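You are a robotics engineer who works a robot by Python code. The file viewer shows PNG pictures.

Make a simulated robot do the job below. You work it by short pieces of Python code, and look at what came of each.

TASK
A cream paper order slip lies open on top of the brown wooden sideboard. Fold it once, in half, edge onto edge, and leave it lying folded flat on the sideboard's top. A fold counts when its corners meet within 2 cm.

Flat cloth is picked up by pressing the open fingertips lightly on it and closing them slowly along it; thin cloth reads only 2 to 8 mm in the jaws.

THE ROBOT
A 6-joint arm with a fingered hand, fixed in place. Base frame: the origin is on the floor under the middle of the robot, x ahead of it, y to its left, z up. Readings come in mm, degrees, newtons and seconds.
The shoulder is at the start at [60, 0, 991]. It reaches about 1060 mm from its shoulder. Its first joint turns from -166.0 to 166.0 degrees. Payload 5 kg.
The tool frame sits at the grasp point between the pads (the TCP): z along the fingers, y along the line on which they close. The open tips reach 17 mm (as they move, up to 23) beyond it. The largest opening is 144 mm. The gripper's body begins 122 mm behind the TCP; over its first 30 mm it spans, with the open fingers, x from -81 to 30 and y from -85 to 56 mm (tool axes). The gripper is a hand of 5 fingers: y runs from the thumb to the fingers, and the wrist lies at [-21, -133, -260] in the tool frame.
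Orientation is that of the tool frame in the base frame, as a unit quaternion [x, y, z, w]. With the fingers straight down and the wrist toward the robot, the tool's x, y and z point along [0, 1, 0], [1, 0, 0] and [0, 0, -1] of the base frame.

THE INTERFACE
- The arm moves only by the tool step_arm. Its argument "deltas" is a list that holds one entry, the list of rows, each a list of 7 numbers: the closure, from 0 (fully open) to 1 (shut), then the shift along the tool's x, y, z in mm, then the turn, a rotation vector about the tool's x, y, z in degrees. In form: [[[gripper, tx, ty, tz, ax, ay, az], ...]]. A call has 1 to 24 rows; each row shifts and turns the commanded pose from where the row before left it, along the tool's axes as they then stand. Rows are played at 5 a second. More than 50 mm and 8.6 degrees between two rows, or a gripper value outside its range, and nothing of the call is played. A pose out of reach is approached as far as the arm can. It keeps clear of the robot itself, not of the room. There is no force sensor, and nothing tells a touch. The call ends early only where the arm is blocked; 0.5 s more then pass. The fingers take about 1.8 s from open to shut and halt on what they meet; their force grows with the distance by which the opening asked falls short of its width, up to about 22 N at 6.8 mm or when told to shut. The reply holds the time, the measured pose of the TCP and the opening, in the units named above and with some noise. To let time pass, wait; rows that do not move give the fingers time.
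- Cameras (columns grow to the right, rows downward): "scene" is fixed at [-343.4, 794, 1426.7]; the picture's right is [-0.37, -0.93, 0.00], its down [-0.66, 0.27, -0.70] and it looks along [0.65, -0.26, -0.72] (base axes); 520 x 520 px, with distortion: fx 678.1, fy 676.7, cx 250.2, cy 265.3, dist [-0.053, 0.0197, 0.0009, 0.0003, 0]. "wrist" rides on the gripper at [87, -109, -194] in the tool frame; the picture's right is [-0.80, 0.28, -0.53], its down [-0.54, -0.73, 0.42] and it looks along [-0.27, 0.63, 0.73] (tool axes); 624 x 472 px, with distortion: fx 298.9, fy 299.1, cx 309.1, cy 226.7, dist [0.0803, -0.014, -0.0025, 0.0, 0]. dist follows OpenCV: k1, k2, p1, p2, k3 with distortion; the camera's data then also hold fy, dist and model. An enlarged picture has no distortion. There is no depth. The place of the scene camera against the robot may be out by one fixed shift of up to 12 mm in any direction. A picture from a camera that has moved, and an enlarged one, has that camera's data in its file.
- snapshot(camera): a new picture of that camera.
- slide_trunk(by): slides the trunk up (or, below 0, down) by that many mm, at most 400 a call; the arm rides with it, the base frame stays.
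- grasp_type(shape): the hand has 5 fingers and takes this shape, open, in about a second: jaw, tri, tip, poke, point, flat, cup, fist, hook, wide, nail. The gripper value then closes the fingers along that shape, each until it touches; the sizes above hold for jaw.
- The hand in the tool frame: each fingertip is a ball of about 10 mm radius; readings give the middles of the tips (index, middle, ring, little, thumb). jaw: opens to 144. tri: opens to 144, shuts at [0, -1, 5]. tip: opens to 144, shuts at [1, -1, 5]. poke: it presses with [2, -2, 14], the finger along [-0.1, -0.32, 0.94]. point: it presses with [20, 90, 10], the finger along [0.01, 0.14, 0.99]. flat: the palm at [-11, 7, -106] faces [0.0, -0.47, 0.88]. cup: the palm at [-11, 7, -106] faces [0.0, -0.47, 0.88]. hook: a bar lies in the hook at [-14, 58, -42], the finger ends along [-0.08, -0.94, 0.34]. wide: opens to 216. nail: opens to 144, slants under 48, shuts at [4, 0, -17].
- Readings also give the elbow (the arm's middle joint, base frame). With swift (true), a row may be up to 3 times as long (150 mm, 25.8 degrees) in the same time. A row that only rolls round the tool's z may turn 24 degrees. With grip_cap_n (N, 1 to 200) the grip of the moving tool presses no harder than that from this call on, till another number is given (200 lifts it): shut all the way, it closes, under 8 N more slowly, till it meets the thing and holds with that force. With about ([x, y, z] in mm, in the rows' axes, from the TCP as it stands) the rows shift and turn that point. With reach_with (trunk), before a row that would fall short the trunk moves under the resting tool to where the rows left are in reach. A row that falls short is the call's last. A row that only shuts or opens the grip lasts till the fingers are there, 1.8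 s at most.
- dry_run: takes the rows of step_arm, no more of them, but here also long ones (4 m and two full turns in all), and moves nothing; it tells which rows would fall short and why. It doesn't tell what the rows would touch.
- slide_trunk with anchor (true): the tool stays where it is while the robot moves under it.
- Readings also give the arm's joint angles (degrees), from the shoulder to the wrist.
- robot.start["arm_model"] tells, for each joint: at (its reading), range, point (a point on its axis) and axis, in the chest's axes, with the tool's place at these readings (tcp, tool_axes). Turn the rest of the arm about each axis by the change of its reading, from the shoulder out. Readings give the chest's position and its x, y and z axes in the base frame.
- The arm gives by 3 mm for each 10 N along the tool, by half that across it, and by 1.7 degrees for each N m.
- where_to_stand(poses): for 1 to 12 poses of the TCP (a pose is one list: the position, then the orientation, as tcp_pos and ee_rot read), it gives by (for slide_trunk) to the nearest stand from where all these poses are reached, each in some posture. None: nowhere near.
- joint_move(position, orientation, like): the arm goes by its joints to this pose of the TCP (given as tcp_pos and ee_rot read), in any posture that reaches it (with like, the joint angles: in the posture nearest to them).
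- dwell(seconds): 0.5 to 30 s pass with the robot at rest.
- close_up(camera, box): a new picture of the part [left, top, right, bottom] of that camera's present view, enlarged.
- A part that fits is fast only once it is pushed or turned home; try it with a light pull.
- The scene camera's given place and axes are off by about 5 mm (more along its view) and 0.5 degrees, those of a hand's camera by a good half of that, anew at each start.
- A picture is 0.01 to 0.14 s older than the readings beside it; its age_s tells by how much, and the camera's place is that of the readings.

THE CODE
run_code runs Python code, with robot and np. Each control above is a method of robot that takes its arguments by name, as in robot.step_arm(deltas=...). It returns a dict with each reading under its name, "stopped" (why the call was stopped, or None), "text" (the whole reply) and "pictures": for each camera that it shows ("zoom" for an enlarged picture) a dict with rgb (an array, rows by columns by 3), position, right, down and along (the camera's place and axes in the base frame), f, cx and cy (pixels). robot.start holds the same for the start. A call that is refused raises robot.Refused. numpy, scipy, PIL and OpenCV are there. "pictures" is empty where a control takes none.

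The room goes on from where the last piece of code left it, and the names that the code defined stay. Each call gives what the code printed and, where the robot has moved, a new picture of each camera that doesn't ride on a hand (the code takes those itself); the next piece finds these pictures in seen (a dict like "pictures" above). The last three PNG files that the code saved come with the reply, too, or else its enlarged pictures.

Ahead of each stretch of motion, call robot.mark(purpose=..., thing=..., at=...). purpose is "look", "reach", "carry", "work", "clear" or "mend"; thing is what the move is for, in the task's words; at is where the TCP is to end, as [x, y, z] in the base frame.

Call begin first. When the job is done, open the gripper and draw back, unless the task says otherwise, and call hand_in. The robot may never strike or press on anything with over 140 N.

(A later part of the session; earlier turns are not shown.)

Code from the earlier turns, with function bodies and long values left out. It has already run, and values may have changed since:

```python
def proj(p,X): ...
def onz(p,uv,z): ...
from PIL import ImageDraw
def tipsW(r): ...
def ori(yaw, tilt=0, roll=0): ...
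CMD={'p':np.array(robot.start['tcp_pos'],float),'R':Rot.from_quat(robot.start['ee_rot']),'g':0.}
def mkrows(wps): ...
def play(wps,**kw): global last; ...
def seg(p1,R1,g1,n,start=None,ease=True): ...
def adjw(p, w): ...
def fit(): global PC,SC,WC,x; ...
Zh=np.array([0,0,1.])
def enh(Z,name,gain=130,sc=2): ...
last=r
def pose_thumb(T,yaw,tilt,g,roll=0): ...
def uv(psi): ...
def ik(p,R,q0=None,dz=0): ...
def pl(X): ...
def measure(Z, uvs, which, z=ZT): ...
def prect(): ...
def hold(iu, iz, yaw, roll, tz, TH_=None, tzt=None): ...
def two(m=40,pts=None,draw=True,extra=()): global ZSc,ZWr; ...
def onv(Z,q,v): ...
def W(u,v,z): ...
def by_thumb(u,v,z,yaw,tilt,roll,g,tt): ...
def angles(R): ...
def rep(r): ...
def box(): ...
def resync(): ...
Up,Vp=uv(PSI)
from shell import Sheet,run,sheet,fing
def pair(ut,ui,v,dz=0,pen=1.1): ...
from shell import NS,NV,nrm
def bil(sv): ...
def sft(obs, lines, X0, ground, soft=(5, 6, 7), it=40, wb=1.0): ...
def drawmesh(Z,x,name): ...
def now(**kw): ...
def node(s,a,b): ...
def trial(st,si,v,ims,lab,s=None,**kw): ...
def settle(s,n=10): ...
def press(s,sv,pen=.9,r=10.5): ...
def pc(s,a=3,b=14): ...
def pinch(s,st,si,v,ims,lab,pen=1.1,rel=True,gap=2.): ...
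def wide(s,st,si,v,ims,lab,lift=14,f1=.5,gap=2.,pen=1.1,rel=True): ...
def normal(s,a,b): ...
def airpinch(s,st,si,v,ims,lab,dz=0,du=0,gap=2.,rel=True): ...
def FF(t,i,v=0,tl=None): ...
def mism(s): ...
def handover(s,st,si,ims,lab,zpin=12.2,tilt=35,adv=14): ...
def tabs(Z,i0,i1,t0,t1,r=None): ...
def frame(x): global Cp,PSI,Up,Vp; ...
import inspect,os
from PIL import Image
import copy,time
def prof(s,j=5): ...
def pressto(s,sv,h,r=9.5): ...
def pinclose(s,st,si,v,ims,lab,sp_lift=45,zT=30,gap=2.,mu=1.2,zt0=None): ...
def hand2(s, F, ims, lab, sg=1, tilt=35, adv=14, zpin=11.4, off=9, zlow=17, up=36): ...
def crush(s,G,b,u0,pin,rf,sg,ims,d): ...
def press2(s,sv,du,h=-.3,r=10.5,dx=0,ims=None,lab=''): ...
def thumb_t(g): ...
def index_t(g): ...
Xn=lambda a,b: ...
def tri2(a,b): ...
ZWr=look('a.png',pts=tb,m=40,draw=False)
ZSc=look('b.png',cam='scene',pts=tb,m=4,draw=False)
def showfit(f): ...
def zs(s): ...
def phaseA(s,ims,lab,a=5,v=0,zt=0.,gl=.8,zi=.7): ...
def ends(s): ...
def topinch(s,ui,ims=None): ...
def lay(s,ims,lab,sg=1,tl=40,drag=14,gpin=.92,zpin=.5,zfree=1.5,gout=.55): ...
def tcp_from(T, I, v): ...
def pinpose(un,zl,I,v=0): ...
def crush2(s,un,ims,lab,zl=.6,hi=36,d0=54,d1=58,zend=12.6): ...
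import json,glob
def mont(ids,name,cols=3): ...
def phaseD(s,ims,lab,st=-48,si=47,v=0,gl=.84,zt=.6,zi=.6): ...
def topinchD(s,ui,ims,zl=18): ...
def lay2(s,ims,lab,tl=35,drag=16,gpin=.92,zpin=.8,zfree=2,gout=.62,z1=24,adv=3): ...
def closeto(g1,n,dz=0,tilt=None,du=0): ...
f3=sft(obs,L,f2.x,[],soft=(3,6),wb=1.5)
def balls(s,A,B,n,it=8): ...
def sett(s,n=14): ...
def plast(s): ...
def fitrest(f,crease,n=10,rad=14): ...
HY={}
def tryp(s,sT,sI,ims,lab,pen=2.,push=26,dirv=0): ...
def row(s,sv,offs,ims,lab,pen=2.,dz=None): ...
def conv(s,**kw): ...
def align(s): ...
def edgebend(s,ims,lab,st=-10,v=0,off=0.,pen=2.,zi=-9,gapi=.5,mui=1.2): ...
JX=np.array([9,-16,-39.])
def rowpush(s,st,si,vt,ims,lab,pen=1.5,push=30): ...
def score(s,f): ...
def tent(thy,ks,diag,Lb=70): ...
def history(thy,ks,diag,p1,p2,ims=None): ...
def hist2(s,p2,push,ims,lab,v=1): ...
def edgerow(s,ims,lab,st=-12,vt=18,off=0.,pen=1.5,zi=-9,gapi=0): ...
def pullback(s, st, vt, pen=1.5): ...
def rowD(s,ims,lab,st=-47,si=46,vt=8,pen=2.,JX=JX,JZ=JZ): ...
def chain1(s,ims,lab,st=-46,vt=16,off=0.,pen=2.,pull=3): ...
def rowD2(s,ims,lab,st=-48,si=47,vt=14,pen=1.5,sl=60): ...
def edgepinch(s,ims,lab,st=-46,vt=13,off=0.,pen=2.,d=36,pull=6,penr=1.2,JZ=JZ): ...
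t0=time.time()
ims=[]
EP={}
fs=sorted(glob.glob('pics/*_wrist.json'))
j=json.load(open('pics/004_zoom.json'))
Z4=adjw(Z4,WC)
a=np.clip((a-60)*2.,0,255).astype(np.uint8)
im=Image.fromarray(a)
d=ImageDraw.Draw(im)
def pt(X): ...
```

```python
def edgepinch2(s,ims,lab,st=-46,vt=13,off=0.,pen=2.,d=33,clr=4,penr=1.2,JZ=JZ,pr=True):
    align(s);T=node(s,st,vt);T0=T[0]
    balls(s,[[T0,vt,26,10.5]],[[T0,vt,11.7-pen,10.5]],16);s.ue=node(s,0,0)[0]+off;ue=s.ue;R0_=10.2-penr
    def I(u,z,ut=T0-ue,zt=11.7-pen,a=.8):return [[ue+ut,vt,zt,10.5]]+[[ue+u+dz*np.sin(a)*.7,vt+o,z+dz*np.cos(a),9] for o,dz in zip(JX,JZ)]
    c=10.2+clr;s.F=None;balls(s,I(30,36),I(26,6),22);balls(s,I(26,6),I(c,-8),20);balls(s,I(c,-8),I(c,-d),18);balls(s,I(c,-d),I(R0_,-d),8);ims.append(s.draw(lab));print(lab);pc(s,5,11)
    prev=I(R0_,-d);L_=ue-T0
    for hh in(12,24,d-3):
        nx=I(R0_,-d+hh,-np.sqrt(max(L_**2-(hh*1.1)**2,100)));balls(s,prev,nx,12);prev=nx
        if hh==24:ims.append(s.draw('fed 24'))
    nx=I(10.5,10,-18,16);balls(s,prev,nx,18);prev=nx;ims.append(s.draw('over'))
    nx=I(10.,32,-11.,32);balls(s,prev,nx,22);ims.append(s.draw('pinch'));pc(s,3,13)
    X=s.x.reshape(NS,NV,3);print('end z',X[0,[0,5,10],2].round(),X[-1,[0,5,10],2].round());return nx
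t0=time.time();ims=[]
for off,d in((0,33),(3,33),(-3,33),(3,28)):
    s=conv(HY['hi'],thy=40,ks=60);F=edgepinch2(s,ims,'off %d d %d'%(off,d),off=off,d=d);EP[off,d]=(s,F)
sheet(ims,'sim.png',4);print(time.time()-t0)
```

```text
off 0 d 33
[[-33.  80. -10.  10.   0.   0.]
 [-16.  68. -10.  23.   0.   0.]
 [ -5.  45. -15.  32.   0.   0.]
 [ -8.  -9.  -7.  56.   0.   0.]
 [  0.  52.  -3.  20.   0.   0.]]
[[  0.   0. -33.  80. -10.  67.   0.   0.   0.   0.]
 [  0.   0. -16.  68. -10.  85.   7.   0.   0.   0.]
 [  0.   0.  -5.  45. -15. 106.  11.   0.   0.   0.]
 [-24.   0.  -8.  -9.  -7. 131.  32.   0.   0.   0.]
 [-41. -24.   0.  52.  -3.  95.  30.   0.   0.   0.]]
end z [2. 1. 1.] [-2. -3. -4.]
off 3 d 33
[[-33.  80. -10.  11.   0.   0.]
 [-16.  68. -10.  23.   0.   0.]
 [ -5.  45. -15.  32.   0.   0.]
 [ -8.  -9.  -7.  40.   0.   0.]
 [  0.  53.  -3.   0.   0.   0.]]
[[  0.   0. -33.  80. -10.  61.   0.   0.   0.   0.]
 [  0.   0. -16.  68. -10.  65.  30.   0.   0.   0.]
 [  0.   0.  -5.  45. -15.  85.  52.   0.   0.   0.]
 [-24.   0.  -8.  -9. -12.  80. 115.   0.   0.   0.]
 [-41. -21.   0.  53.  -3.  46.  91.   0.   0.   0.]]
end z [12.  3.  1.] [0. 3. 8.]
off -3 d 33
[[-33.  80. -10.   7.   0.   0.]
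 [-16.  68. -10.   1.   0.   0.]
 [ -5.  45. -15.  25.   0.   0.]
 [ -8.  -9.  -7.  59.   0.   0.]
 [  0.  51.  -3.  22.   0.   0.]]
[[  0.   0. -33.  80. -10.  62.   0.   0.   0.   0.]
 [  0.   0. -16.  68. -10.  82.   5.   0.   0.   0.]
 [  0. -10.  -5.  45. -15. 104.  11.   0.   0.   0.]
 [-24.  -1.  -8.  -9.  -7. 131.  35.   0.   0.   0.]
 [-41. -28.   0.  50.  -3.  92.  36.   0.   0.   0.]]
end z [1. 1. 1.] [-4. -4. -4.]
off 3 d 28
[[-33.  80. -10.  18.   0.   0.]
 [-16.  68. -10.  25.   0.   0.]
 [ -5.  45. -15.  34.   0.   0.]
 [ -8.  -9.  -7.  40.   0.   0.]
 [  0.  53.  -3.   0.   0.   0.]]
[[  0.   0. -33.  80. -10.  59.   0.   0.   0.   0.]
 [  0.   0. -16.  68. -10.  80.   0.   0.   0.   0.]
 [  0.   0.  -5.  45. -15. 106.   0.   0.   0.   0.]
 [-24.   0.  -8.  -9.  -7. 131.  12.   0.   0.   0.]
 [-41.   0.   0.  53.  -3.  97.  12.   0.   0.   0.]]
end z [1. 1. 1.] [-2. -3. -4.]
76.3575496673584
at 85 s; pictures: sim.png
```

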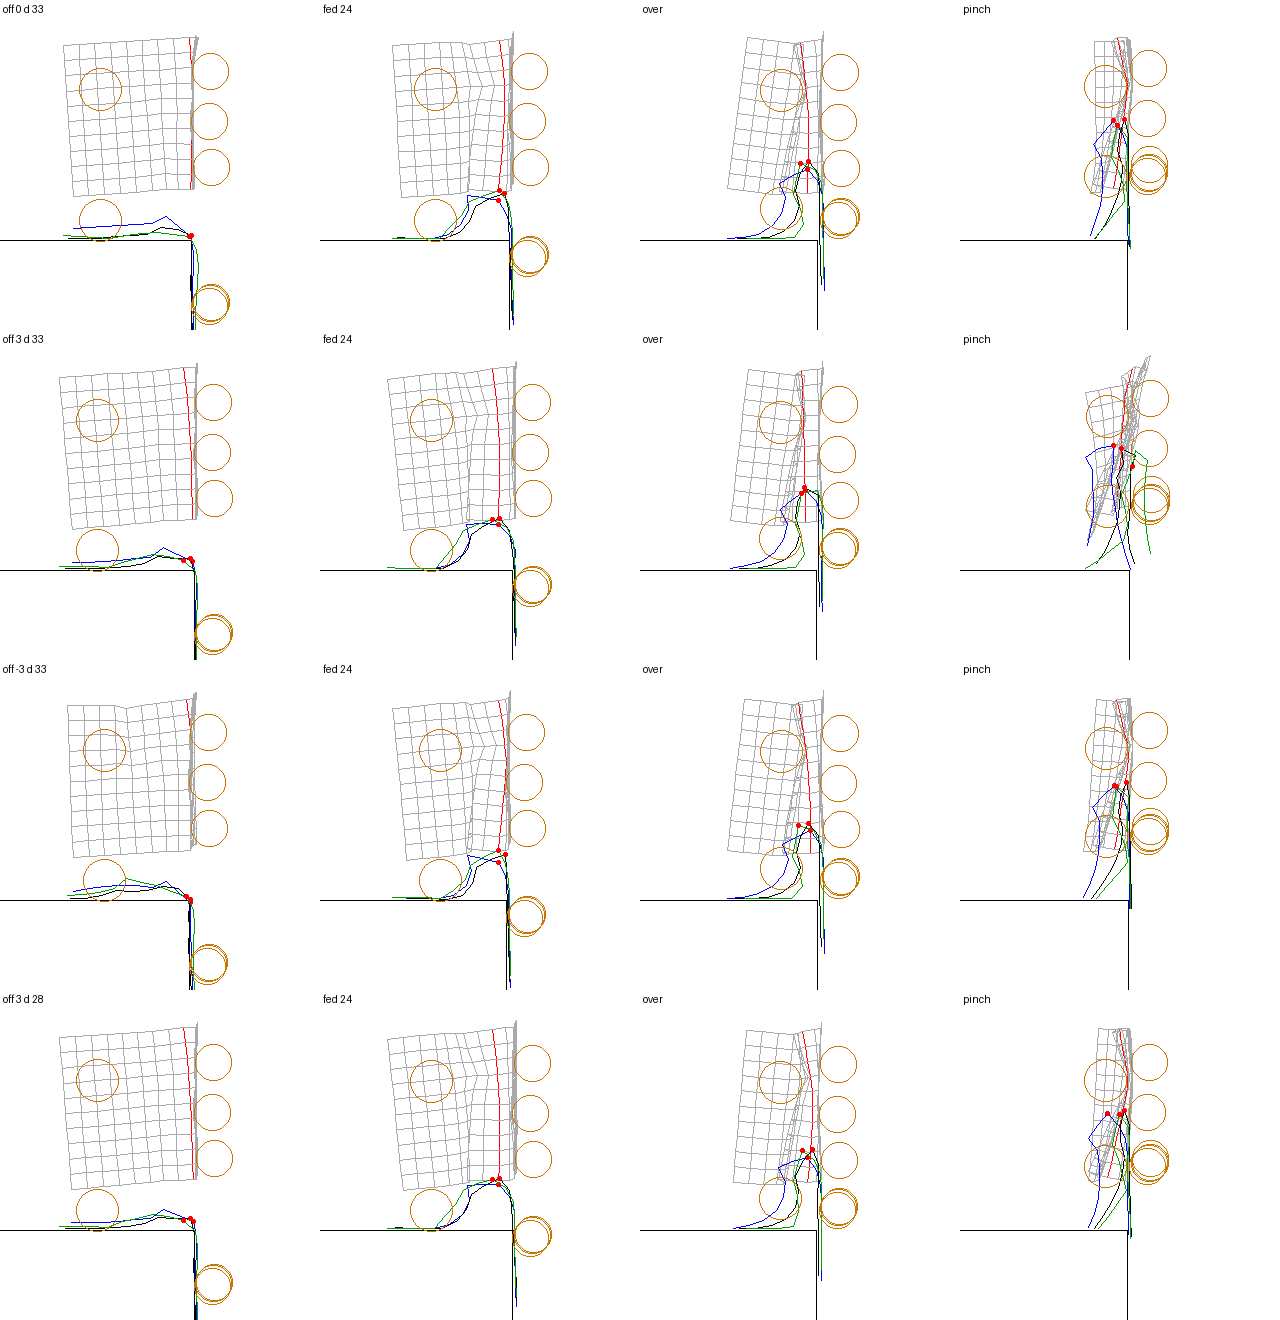

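```python
def jaw(u,v,z,tilt,g,mu=1.1,mun=.5,JZ=(1.2,0,3.)):
    a=np.radians(tilt);Y=np.array([np.cos(a),0,-np.sin(a)]);Z=np.array([-np.sin(a),0,-np.cos(a)]);P=np.array([u,v,z],float);F=[];V=np.array([0,1.,0])
    for sg,x,y,zz,sl,r,b,l in[(-1,0,-83.3+72*g,3+1.8*g,5+25*g,10.5,9.5,7.3)]+[(1,x,81.5-72*g,6.2-dz,15+20*g,9.,8.5,6.8) for x,dz in zip(JX,JZ)]:
        c=P+x*V+y*Y+zz*Z;s_=np.radians(sl);up=-Z*np.cos(s_)+sg*Y*np.sin(s_);bk=sg*Y*np.cos(s_)+Z*np.sin(s_)
        F.append((c,up,r,mu,50));F.append((c+bk*b-up*l-V*5,V,1.2,mun,10))
    return F
def jp(T,M,v=0):
    # hand state from thumb centre and middle-finger centre (u,z)
    T=np.array(T,float);d=np.array(M,float)-T;sp=np.linalg.norm(d);g=(164.8-sp)/144
    for _ in range(3):dz=6.2-3-1.8*g;g=(164.8-np.sqrt(sp*sp-dz*dz))/144
    tl=np.degrees(np.arctan2(-d[1],d[0])-np.arctan2(dz,164.8-144*g));c=jaw(0,v,0,tl,g)[0][0]
    return np.array([T[0]-c[0],v,T[1]-c[2],tl,g])
def gj(s,T,M,step=1.3,it=8):
    A=s.TM;B=np.array([T,M],float);n=int(np.linalg.norm(B-A,axis=1).max()/step)+2
    for k in range(1,n+1):C=A+(B-A)*k/n;s.step(jaw(*jp(C[0],C[1],s.vt),mu=s.muf),it)
    s.TM=B;s.P=jp(T,M,s.vt)
def slant(T,M):P=jp(T,M);return 5+25*P[4]-P[3]
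def real1(s,ims,lab,st=-46,vt=13,off=0,d=38,pen=1.5,penr=1.,r0=50):
    align(s);u0=node(s,st,vt)[0];s.vt=vt;zt=11.7-pen;s.F=None;s.TM=np.array([[u0,26],[u0+160,36]]);gj(s,(u0,zt),(u0+160,zt+9))
    ue=s.ue=node(s,0,0)[0]+off;sl0=slant(*s.TM)
    def TT(M):
        T=np.array([u0,zt])
        for _ in range(4):T[0]=u0+np.radians(sl0-slant(T,M))*10.5
        return T
    R0_=10.2-penr
    for M in[(ue+85,24),(ue+r0+2,22),(ue+r0-2,-4),(ue+36,-24),(ue+20,-d+2),(ue+R0_,-d)]:
        gj(s,TT(M),M,step=1.6)
        if M[1]==-24:ims.append(s.draw(lab))
    T=s.TM[0].copy();print(lab,'thumb from edge',round(T[0]-ue,1),'tilt,g',s.P[3:].round(2),'s0',(node(s,0,0)-[ue,0,0]).round(1));ims.append(s.draw('clamped'));pc(s,5,11)
    for ut,zm in((T[0]-ue+1,-26),(-36,-14),(-30,-3)):gj(s,(ue+ut,zt),(ue+R0_,zm))
    ims.append(s.draw('fed'));gj(s,(ue-21,15),(ue+10,10));ims.append(s.draw('over'));gj(s,(ue-11,33),(ue+9.5,32));ims.append(s.draw('pinch'));pc(s,3,13)
    X=s.x.reshape(NS,NV,3);print('end z',X[0,[0,5,10],2].round(),X[-1,[0,5,10],2].round())
t0=time.time();ims=[];R1={}
for hy,thy in(('hi',40),('e',40)):
    s=conv(HY[hy],thy=thy,ks=60);real1(s,ims,'%s %d'%(hy,thy));R1[hy,thy]=s
sheet(ims,'sim.png',5);print(time.time()-t0)
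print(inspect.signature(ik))
```

```text
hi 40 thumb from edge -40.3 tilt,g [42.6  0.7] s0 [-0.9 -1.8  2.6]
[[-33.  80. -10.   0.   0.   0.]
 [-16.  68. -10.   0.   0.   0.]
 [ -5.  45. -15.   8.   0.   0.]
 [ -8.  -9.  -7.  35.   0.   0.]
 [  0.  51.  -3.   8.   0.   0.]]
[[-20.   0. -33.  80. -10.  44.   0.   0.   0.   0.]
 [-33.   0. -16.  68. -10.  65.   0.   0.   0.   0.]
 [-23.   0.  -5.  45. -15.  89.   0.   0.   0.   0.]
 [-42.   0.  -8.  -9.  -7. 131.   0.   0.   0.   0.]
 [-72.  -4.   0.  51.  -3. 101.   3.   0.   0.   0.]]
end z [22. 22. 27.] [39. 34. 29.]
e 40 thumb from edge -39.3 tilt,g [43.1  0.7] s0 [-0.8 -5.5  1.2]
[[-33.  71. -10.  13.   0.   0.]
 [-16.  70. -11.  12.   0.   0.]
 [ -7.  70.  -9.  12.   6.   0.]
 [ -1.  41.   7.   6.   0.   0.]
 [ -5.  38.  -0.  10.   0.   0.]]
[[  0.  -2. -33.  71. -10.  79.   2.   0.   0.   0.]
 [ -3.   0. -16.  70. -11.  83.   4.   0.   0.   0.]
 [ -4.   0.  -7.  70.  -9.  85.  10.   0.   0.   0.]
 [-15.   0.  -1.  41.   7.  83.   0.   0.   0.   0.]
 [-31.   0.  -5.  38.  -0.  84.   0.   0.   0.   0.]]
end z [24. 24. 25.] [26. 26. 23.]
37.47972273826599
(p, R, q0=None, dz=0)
at 85 s; pictures: sim.png
```

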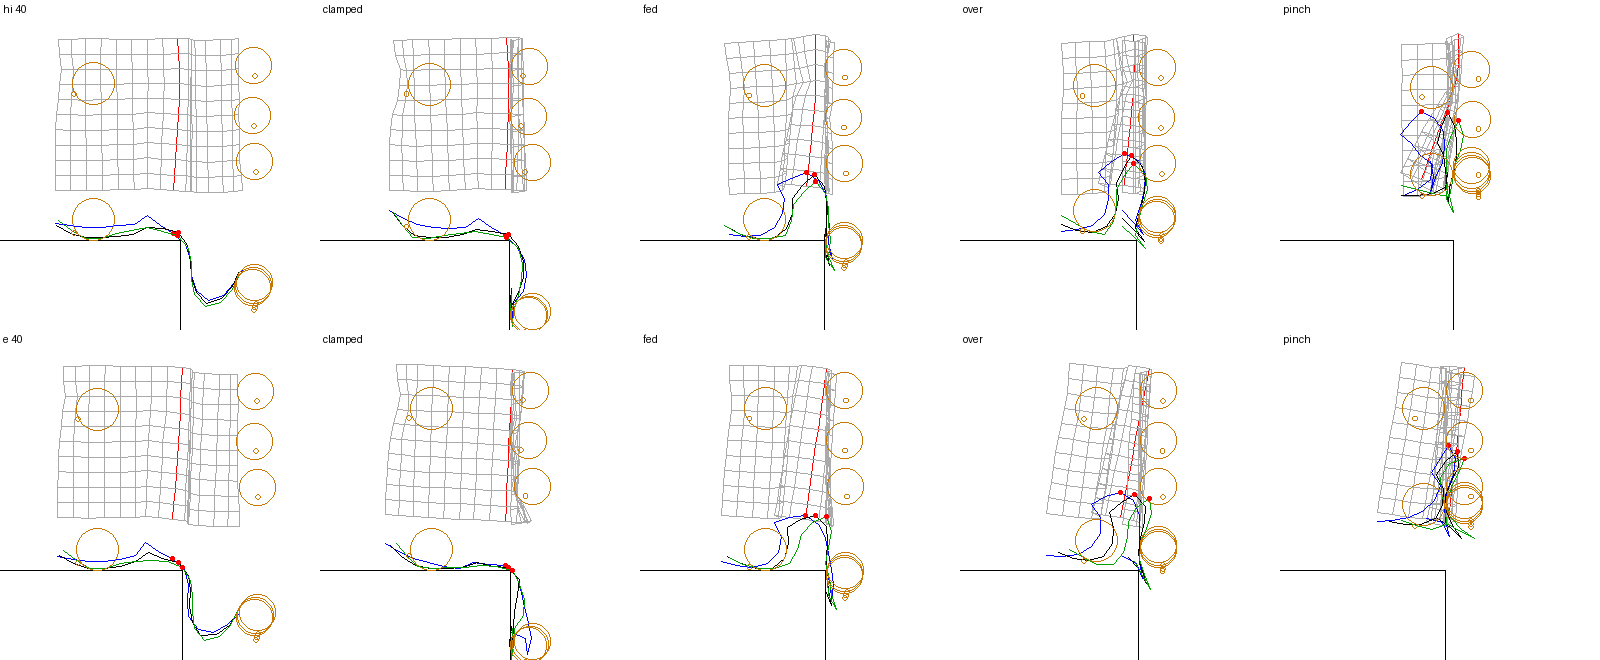

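```python
jaw0=jaw
def jaw(*a,**k):return jaw0(*a,**k)[::2]
def real2(s,ims,lab,st=-46,vt=13,off=0,d=36,pen=1.5,penr=1.,clr=4):
    align(s);u0=node(s,st,vt)[0];s.vt=vt;zt=11.7-pen;s.F=None;s.TM=np.array([[u0,26],[u0+160,36]]);gj(s,(u0,zt),(u0+160,zt+9))
    ue=s.ue=node(s,0,0)[0]+off;sl0=slant(*s.TM)
    def TT(M):
        T=np.array([u0,zt])
        for _ in range(4):T[0]=u0+np.radians(sl0-slant(T,M))*10.5
        return T
    R0_=10.2-penr
    for M in[(ue+72,32),(ue+36,29),(ue+28,6),(ue+10.2+clr,-10),(ue+10.2+clr,-d),(ue+R0_,-d)]:
        gj(s,TT(M),M,step=1.6 if M[1]<29 else 3)
        if M[1]==-10:ims.append(s.draw(lab))
    T=s.TM[0].copy();print(lab,'thumb from edge',round(T[0]-ue,1),'tilt,g',s.P[3:].round(2),'s0',(node(s,0,0)-[ue,0,0]).round(1));ims.append(s.draw('clamped'));pc(s,5,11)
    for ut,zm in((T[0]-ue,-26),(-37,-14),(-31,-3)):gj(s,(ue+ut,zt),(ue+R0_,zm))
    ims.append(s.draw('fed'));gj(s,(ue-21,15),(ue+10,10));ims.append(s.draw('over'));gj(s,(ue-11,33),(ue+9.5,32));ims.append(s.draw('pinch'));pc(s,2,13)
    X=s.x.reshape(NS,NV,3);print('end z',X[0,[0,5,10],2].round(),X[-1,[0,5,10],2].round())
t0=time.time();ims=[];R1={}
for hy,thy,d in(('hi',40,36),('e',40,36),('hi',30,39)):
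    s=conv(HY[hy],thy=thy,ks=60);real2(s,ims,'%s %d'%(hy,thy),d=d);R1[hy,thy]=s
sheet(ims,'sim.png',5);print(time.time()-t0)
q=np.array(last['joint angles'],float)
for tl,g,z in((-4,0,818),(-10,.6,820),(20,.72,805),(43,.68,790),(30,.9,810),(0,1,840)):print(tl,ik(np.array([340,733,z]),ori(0,tl,0),q))
```

```text
hi 40 thumb from edge -40.2 tilt,g [41.4  0.7] s0 [0.6 1.1 0.8]
[[-33.  80. -10.   0.   0.   0.]
 [-16.  68. -10.   0.   0.   0.]
 [ -5.  45. -15.  11.   0.   0.]
 [ -8.  -9.  -7.  24.   0.   0.]
 [  0.  50.  -3.   3.   0.   0.]]
[[  0. -66. -12. -33.  85. -10.  41.   0.   0.   2. -32.]
 [  0. -10. -11. -16.  70. -10.  65.   0.   0.   0. -28.]
 [  0.   0. -10.  -9.  46. -15.  90.   0.   0.   0.   0.]
 [  0. -24.   0.  -8.  -9.  -7. 134.   0.   0.   0.   0.]
 [  0. -32. -14.   0.  50.  -3.  84.  23.   0.   0.   0.]]
end z [14.  7.  1.] [38. 39. 38.]
e 40 thumb from edge -39.4 tilt,g [41.9  0.7] s0 [0.3 1.2 0.5]
[[-33.  86. -10.   0.   0.   0.]
 [-16.  84. -11.   0.   0.   0.]
 [ -7.  79.  -9.   9.   0.   0.]
 [ -1.  41.   0.   9.   0.   0.]
 [ -5.  38.  -0.   9.   0.   0.]]
[[  0.  -6. -12. -33.  86. -10.  54.   0.   0.   0.  14.]
 [  0.  -5.  -5. -16.  84. -11.  69.   0.   0.   0.  16.]
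 [  0.  -1.   0. -10.  79.  -9.  95.   0.   0.   0.  19.]
 [  0. -10.   0.  -1.  41.  37.  69.   3.   0.   0.  14.]
 [  0. -25.  -5.  -5.  16.  11.  66.  15.   0.   0.  14.]]
end z [26. 18.  4.] [45. 44. 45.]
hi 30 thumb from edge -39.7 tilt,g [43.5  0.7] s0 [0.7 0.9 0.8]
[[-33.  73. -10.   2.   0.   0.]
 [-16.  67. -10.  12.   0.  -3.]
 [ -5.  45. -15.  22.   0.   0.]
 [ -8.  -9.  -7.  36.   0.   0.]
 [  0.  39.  -3.  22.   0.   0.]]
[[-26.   0.   0. -28.  98. -10.  72.   0.   0.  30.  13.]
 [ -4.  -2.  -2. -33.  79. -10.  90.   0.  -3.   0.   3.]
 [  0.  -4.   0. -12.  51. -15. 105.   7.   0.   0.  -2.]
 [  0. -19.   0.  -8.  -9.  -7. 144.  23.   0.   0.  -9.]
 [  0. -14. -24.  -2.  -1.  22. 101.  58.   0.   0.   1.]]
end z [25. 15.  1.] [43. 48. 49.]
50.82894253730774
-4 (array([-79.8,  57.6,   0. ,  49.1, -67.4,  84.1,  69.3]), np.float64(4.76776620112362e-13))
-10 (array([-81.7,  57.4,   0. ,  51.6, -74.3,  84.6,  74.3]), np.float64(3.489876733708733e-13))
20 (array([-71.1,  66.9,   0. ,  28.5, -45.1,  95.1,  44.7]), np.float64(2.3235858923035797e-11))
43 (array([-63.1,  77.9,   0. ,  11.8, -29. , 107.7,  29.8]), np.float64(19.21579593768526))
30 (array([-67.5,  75.6,   0. ,  11.8, -40.9, 107.6,  33.3]), np.float64(5.989739614238252))
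0 (array([-78.4,  57.2,   0. ,  45.4, -63.4,  86.9,  63.1]), np.float64(2.7280148257955092e-12))
at 85 s; pictures: sim.png
```

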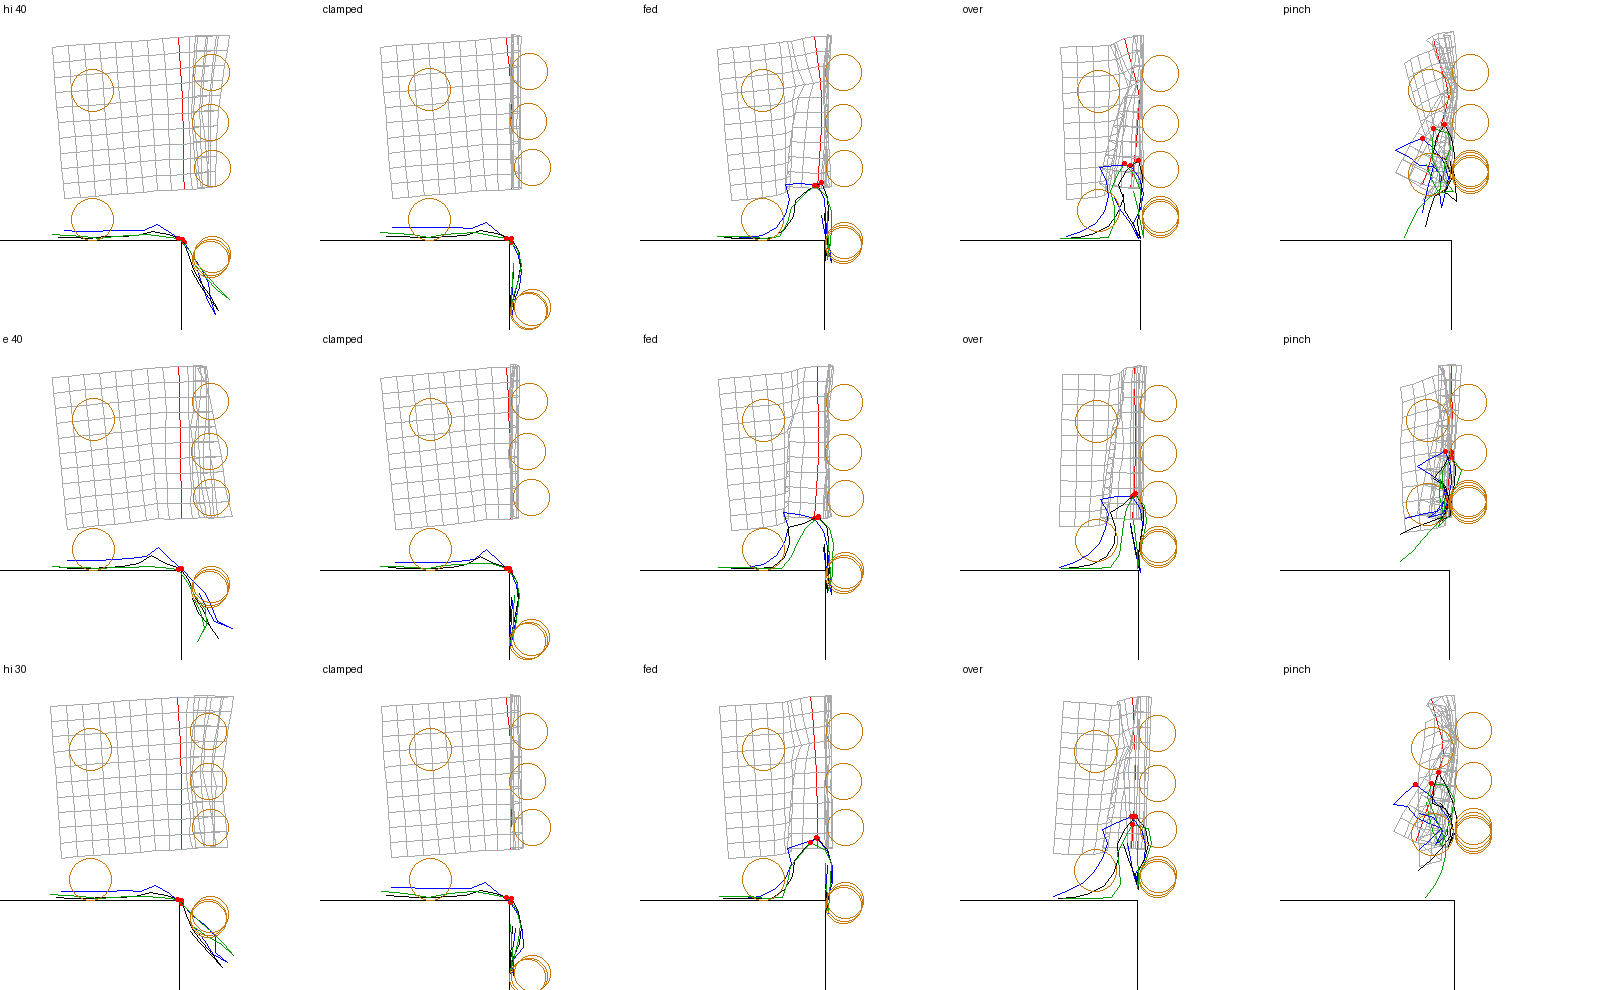

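```python
def real3(s,ims,lab,st=-46,vt=13,off=0,d=36,pen=1.5,penr=1.,clr=4,za=38):
    align(s);u0=node(s,st,vt)[0];s.vt=vt;zt=11.7-pen;s.F=None;s.TM=np.array([[u0,26],[u0+160,36]]);gj(s,(u0,zt),(u0+160,zt+9))
    ue=s.ue=node(s,0,0)[0]+off;sl0=slant(*s.TM);gj(s,(u0,zt),(u0+160,zt+9));print('flap end z',s.x.reshape(NS,NV,3)[-1,:,2].round())
    def TT(M):
        T=np.array([u0,zt])
        for _ in range(4):T[0]=u0+np.radians(sl0-slant(T,M))*10.5
        return T
    R0_=10.2-penr
    for k,M in enumerate([(ue+80,za),(ue+36,za-4),(ue+28,6),(ue+10.2+clr,-10),(ue+10.2+clr,-d),(ue+R0_,-d)]):
        gj(s,TT(M),M,step=1.3 if k>1 else 3)
        if k in(1,2,3):ims.append(s.draw(lab))
    T=s.TM[0].copy();print(lab,'thumb from edge',round(T[0]-ue,1),'tilt,g',s.P[3:].round(2),'s0',(node(s,0,0)-[ue,0,0]).round(1));ims.append(s.draw('clamped'));pc(s,5,11)
    for ut,zm in((T[0]-ue,-26),(-37,-14),(-31,-3)):gj(s,(ue+ut,zt),(ue+R0_,zm))
    ims.append(s.draw('fed'));gj(s,(ue-21,15),(ue+10,10));gj(s,(ue-11,33),(ue+9.5,32));ims.append(s.draw('pinch'));pc(s,2,13)
    X=s.x.reshape(NS,NV,3);print('end z',X[0,[0,5,10],2].round(),X[-1,[0,5,10],2].round())
t0=time.time();ims=[];R1={}
for hy,thy,d,sc in(('hi',40,36,True),('hi',40,36,False)):
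    s=conv(HY[hy],thy=thy,ks=60,selfc=sc);real3(s,ims,'%s %d'%(hy,thy),d=d);R1[hy,thy,sc]=s
sheet(ims,'sim.png',6);print(time.time()-t0)
for y in(713,705):
  for tl,z in((20,805),(43,790)):print(y,tl,ik(np.array([335,y,z]),ori(0,tl,5),q))
```

```text
flap end z [28. 27. 26. 25. 24. 24. 23. 23. 24. 24. 25.]
hi 40 thumb from edge -40.2 tilt,g [41.4  0.7] s0 [0.  0.3 2.3]
[[-33.  80. -10.   0.   0.   0.]
 [-16.  68. -10.   0.   0.   0.]
 [ -5.  45. -15.   4.   0.   0.]
 [ -8.  -9.  -7.  33.   0.   0.]
 [  0.  52.  -3.   0.   0.   0.]]
[[  0.   0.   0. -33.  80. -10.  37.   0.   0.   0.   0.]
 [  0.   0.   0. -16.  68. -10.  60.   0.   0.   0.   0.]
 [  0.   0.   0.  -5.  45. -15.  86.   0.   0.   0.   0.]
 [  0. -24.   0.  -8.  -9.  -7. 126.   0.   0.   0.   0.]
 [  0. -41.  -0.   0.  52.  -3.  87.   4.   0.   0.   0.]]
end z [1. 1. 1.] [-7. -2.  3.]
flap end z [28. 27. 26. 25. 24. 24. 23. 23. 24. 24. 25.]
hi 40 thumb from edge -40.2 tilt,g [41.4  0.7] s0 [0.  0.3 2.3]
[[-33.  80. -10.   0.   0.   0.]
 [-16.  68. -10.   0.   0.   0.]
 [ -5.  45. -15.   4.   0.   0.]
 [ -8.  -9.  -7.  33.   0.   0.]
 [  0.  52.  -3.   0.   0.   0.]]
[[  0.   0.   0. -33.  80. -10.  30.   0.   0.   0.   0.]
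 [  0.   0.   0. -16.  68. -10.  54.   0.   0.   0.   0.]
 [  0.   0.   0.  -5.  45. -15.  85.   0.   0.   0.   0.]
 [  0. -24.   0.  -8.  -9.  -7. 136.   0.   0.   0.   0.]
 [  0. -41.  -0.   0.  52.  -3. 100.   0.   0.   0.   0.]]
end z [1. 1. 3.] [-9. -3.  3.]
34.33232092857361
713 20 (array([-70.5,  53.2,   0. ,  53.6, -37.7,  76.1,  57.4]), np.float64(4.807828723647303e-13))
713 43 (array([-62.2,  69.5,   0. ,  27.4, -23.3,  99.1,  34.1]), np.float64(1.7769798428230197e-13))
705 20 (array([-70.2,  51.4,   0. ,  56.6, -37.3,  74.5,  58.2]), np.float64(3.716950923645823e-13))
705 43 (array([-61.9,  66. ,   0. ,  33.8, -21.6,  95.3,  35.1]), np.float64(1.3902161191134873e-10))
at 85 s; pictures: sim.png
```

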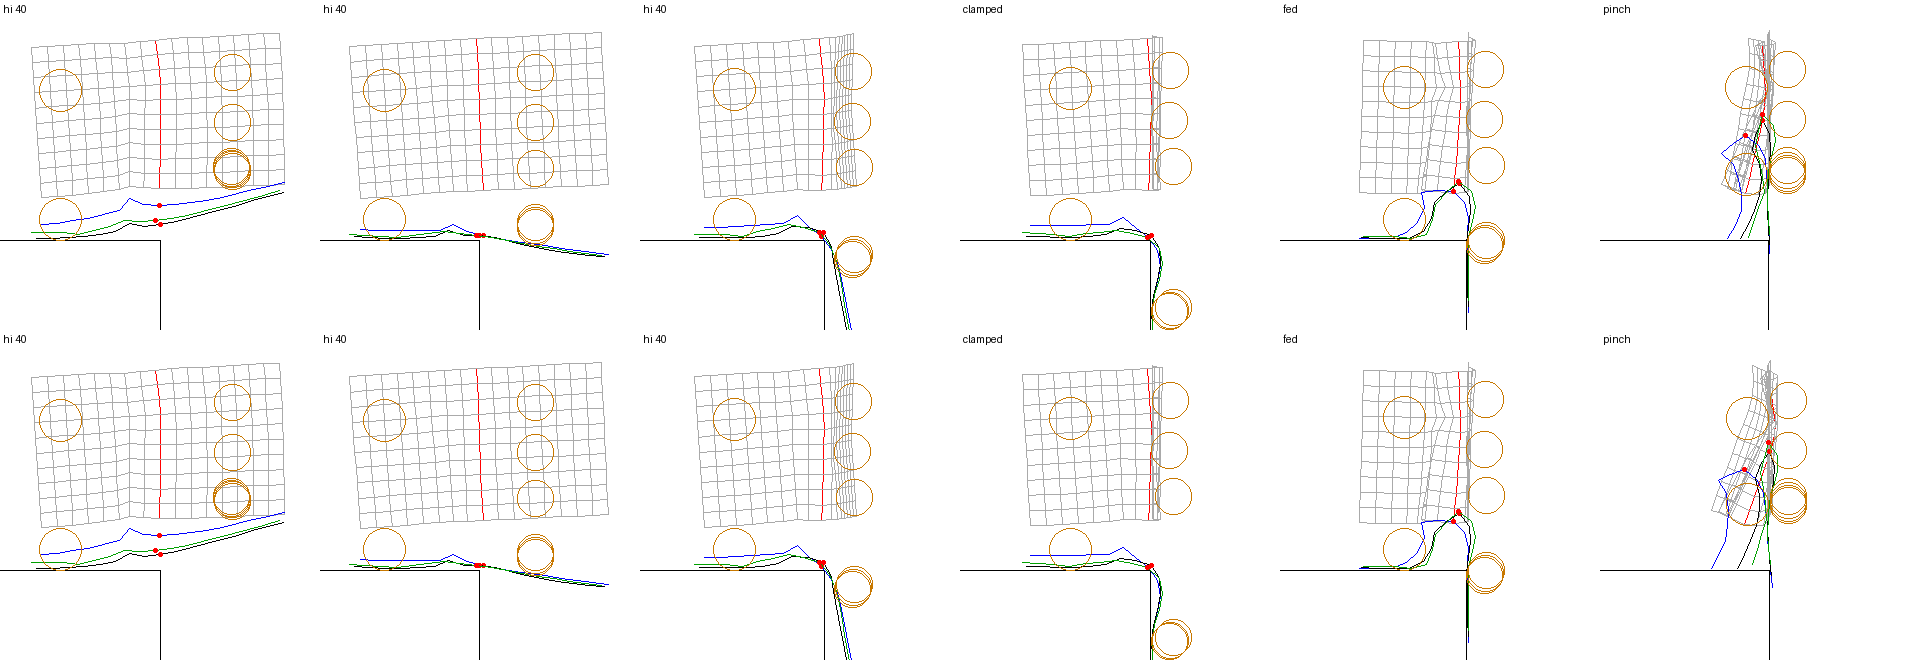

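```python
frame(f3.x)
Xm=lambda f,a,b:(bil([(a,b)])@f.x)[0]
Pt=Xm(f3,-46,12);d_=Xm(f3,0,38)-Xm(f3,0,-38);print(Pt,pl(Pt),'s0 line yaw',np.degrees(np.arctan2(-d_[0],d_[1])))
robot.mark(purpose='mend',thing='cream paper order slip',at=list(map(float,Pt+Up*83+Zh*12)))
r=robot.grasp_type(shape='jaw');last=r;CMD['g']=0.;print(r['tcp_pos'],r['fingertips'],r['finger_gap'])
YW=20.
k1=pose_thumb([Pt[0],Pt[1]-1.5,828],YW,-4,0.0,3);k2=pose_thumb([Pt[0],Pt[1]-1.5,810.0],YW,-4,0.0,3)
w=seg(*k1,4);w+=seg(*k2,5,start=k1)
print(robot.dry_run(deltas=[mkrows(w)])['text'])
```

```text
frame [160.8 720.2 799. ] 20.3131728899229
[115.3 713.9 805.1] [-44.8   9.8   6.1] s0 line yaw 19.124071719252207
[168.9, 718.5, 839.7] [[8.4, 74.5, 8.4], [-15.5, 71.3, 6.8], [-39.2, 77.1, 1.2], [-62.0, 69.4, -20.5], [0.1, -81.7, 3.0]] 131.2
every row is in reach
fingertips at the last pose, as now bent (base frame): [[265.0, 778.0, 821.0], [271.0, 754.0, 818.0], [279.0, 733.0, 822.0], [283.0, 709.0, 844.0], [117.0, 715.0, 811.0]]
at 86 s; pictures: scene
```

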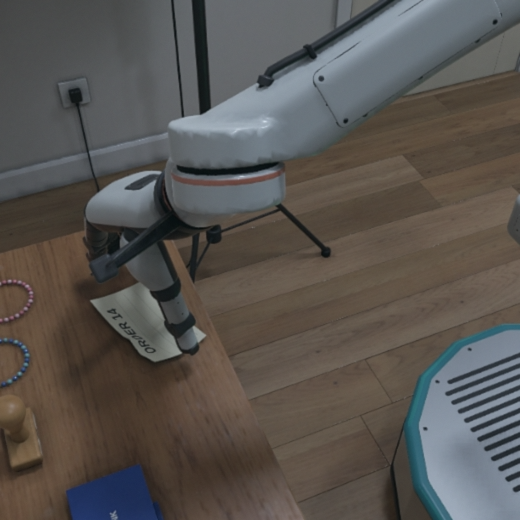

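```python
tb=np.array([W(u,v,z) for u in(-68,68) for v in(-44,42) for z in(0,22)]);two(8,pts=tb,draw=False);drawmesh(ZWr,f3.x,'a.png');enh(ZSc,'b.png',170)
```

```text
at 87 s; pictures: a.png, b.png
```

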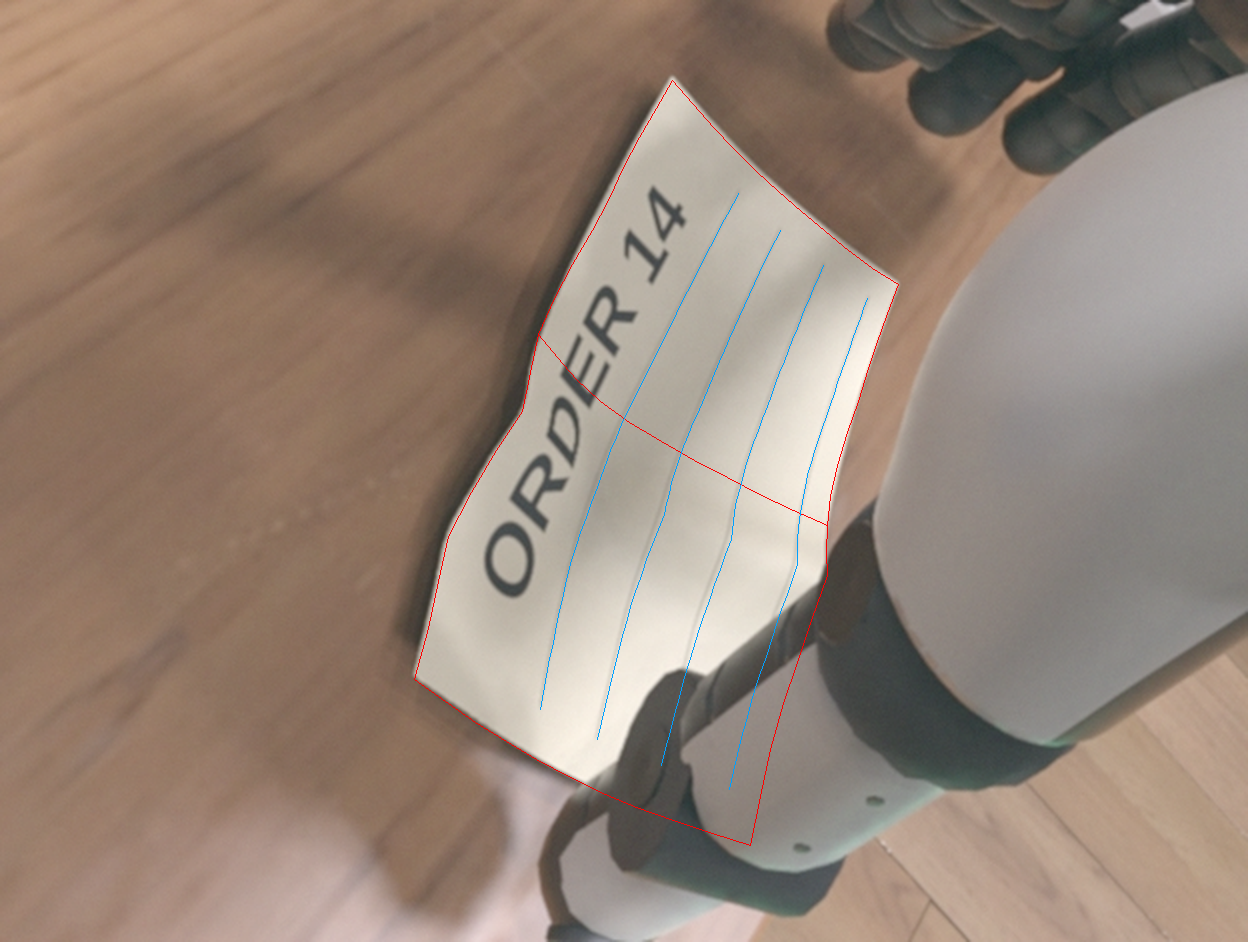

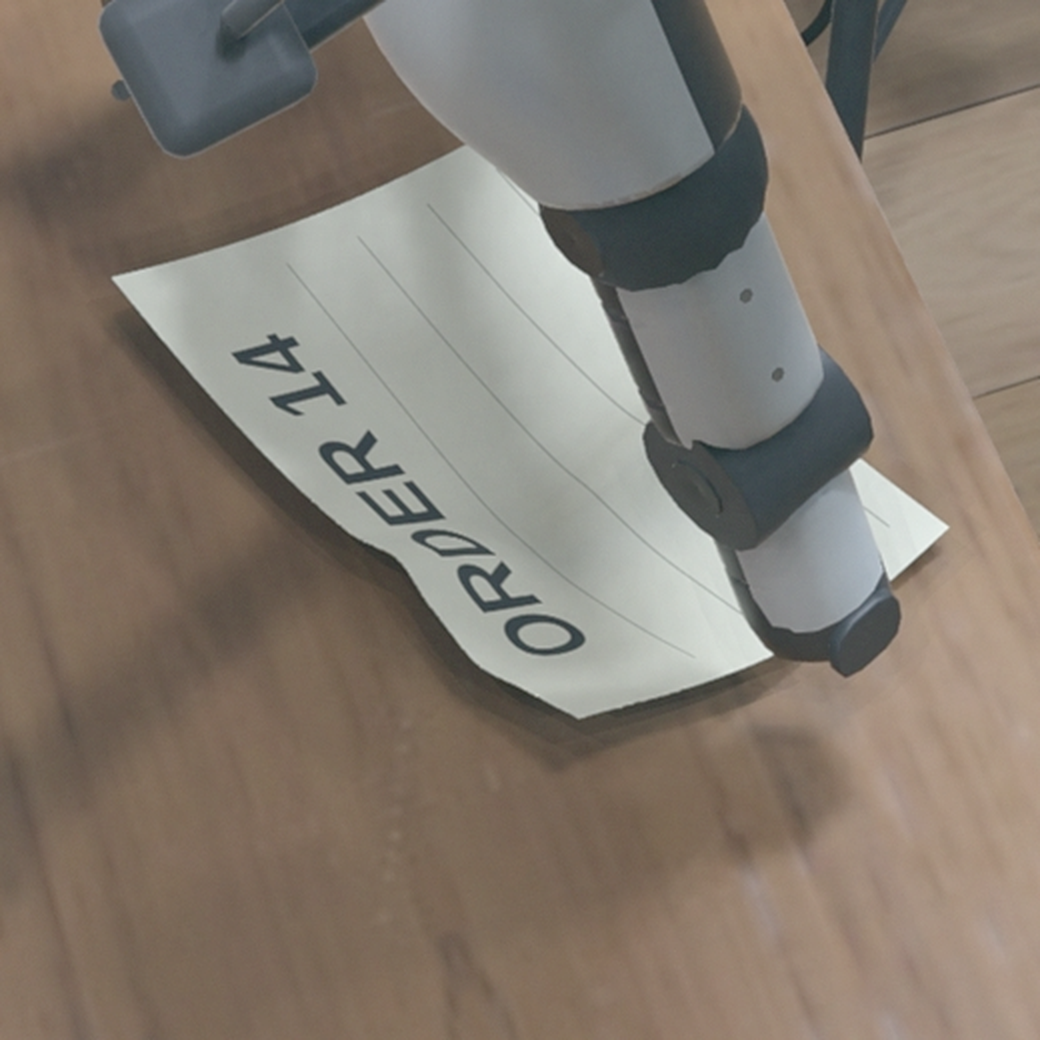

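```python
P_=Pt-Up*1.5
k1=pose_thumb([P_[0],P_[1]-1.5,828],YW,-4,0.0,3);k2=pose_thumb([P_[0],P_[1]-1.5,810.2],YW,-4,0.0,3)
w=seg(*k1,4);w+=seg(*k2,5,start=k1)
r=play(w);rep(r);print(r['fingertips']);two(8,pts=tb);
```

```text
t 88.7 tcp [192.2, 741.9, 820.3] err [0.3 1.8 1.3] [0.1 0.2 0.1] gap 137.4 g 0.0 stopped None
   index [8.0, 80.3, 5.0] thumb [0.4, -82.4, 2.6] | world [265.  777.1 821.3] [114.9 714.4 812.1]
index [117.5  17.1  22.3] thumb [-45.   10.5  13.1] middle [-15.5, 81.7, 6.5] [-89.7, 43.2, 0.0, 73.8, -64.6, 63.6, 79.4]
[[8.0, 80.3, 5.0], [-15.5, 81.7, 6.5], [-38.8, 82.5, 0.3], [-60.5, 80.0, -26.6], [0.4, -82.4, 2.6]]
at 90 s; pictures: scene, a.png, b.png
```

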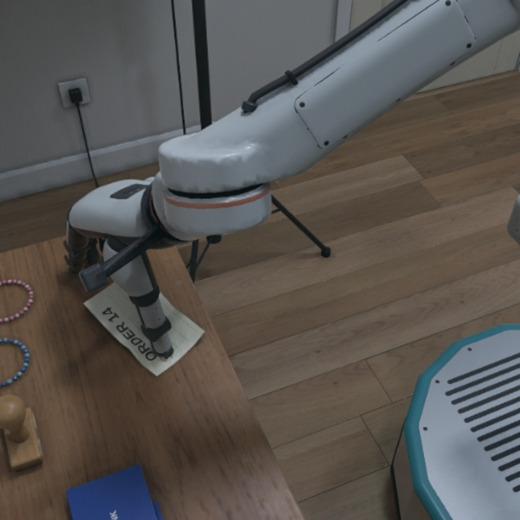

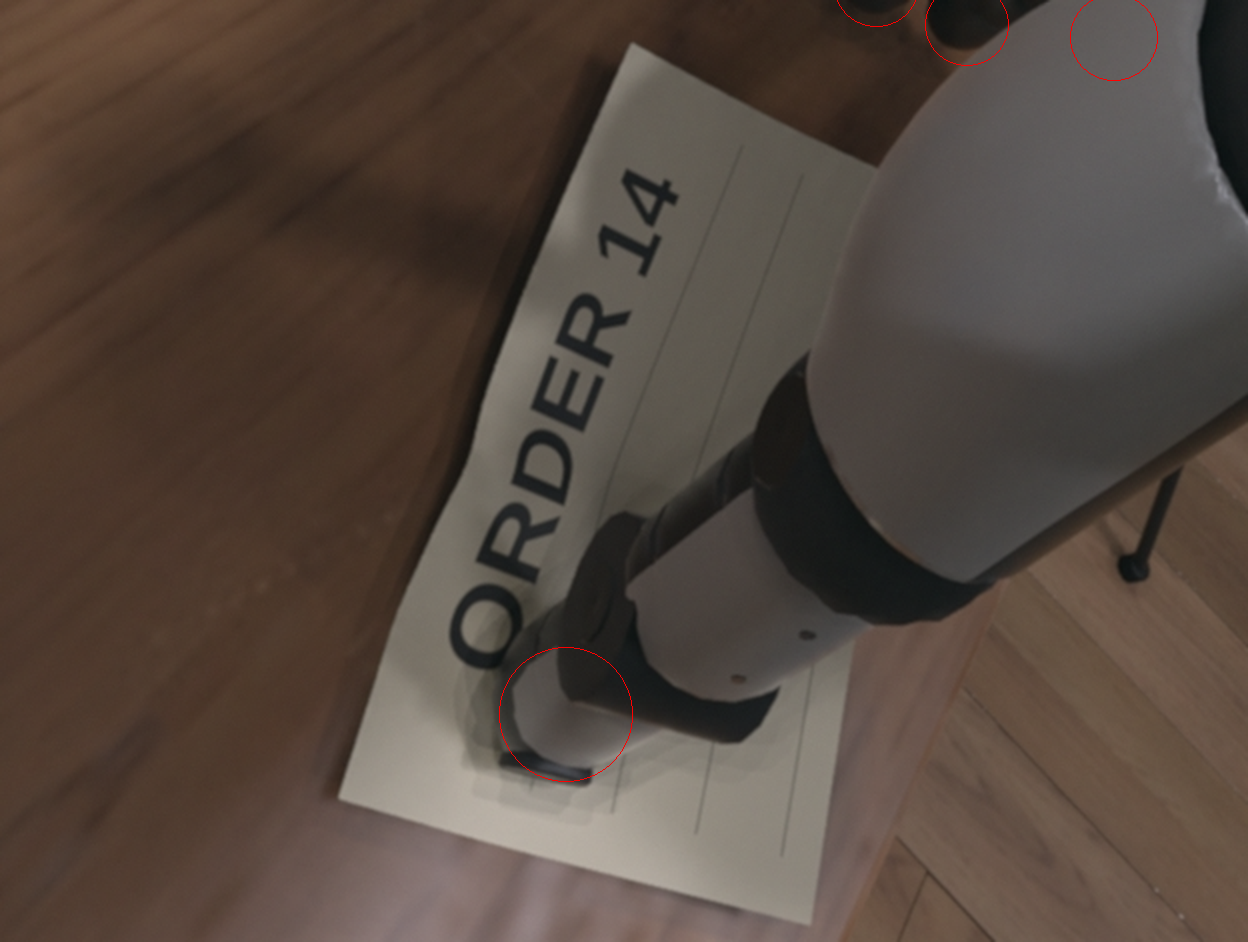

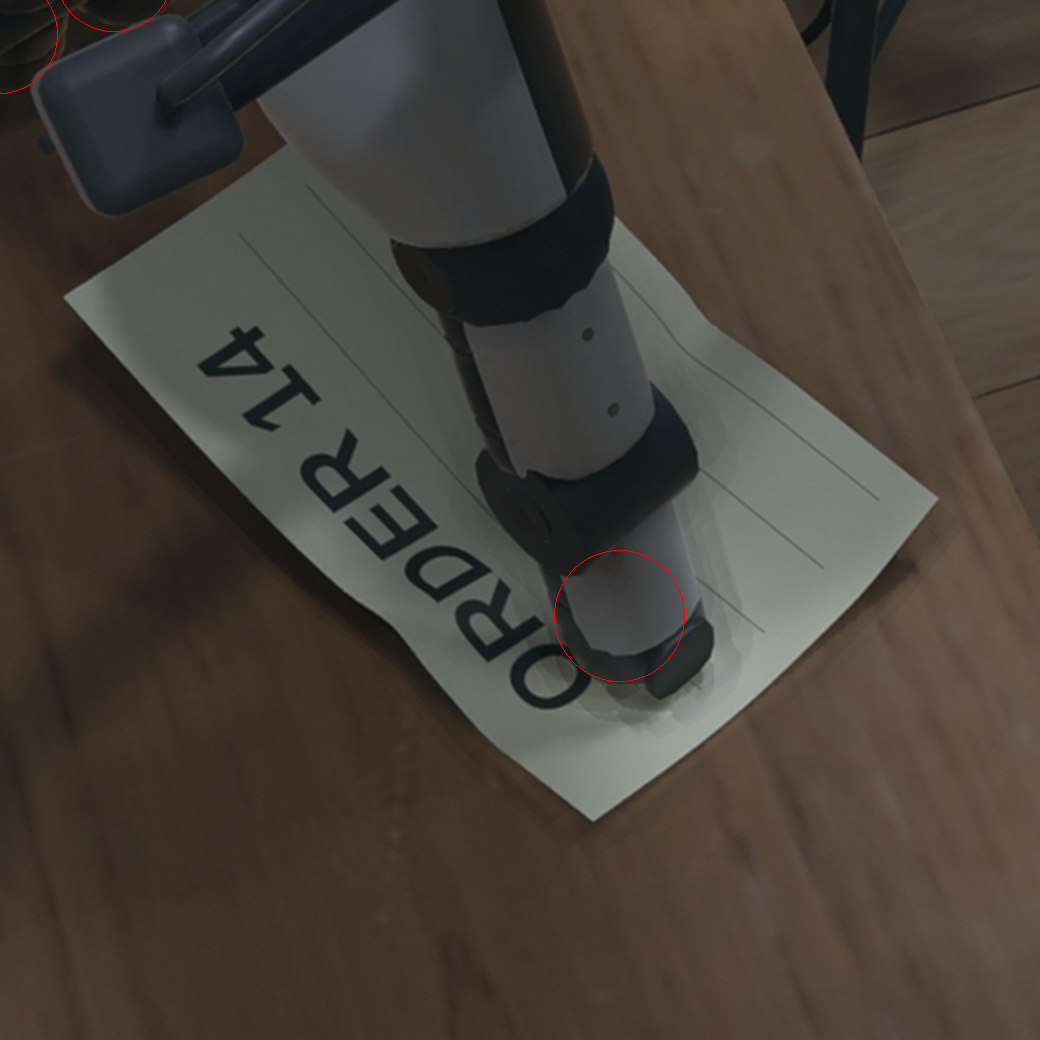

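```python
TA=np.array([P_[0],P_[1]-1.5,810.2]);TB=np.array([274,709.,810.0])
robot.mark(purpose='carry',thing='cream paper order slip',at=list(map(float,pose_thumb(TB,0,-4,0.,4)[0])))
n=16;w=[]
for i in range(1,n+1):
    f=i/n;f=.4*f+.6*(3*f*f-2*f**3);w.append(pose_thumb(TA+(TB-TA)*f,YW*(1-f),-4,0.,3+f))
print(robot.dry_run(deltas=[mkrows(w)])['text'][:60])
r=play(w);print(tipsW(r).round(1))
tb=np.array([[x,y,z] for x in(250,390) for y in(650,750) for z in(800,825)],float);two(8,pts=tb,extra=[np.array([347.5,y,800.1]) for y in(648,700,760,800)]);
```

```text
every row is in reach
fingertips at the last pose, as now be
t 93.9 tcp [358.9, 710.5, 818.0] err [ 2.   1.7 -0.8] [ 0.4  0.1 -0.4] gap 136.7 g 0.0 stopped None
   index [8.0, 80.3, 5.0] thumb [0.4, -82.4, 2.6] | world [439.3 719.5 818.7] [276.8 710.5 810.2]
[[439.3 719.5 818.7]
 [441.  696.1 815.6]
 [441.7 672.5 820.2]
 [437.8 648.8 845.3]
 [276.8 710.5 810.2]]
at 95 s; pictures: scene, a.png, b.png
```

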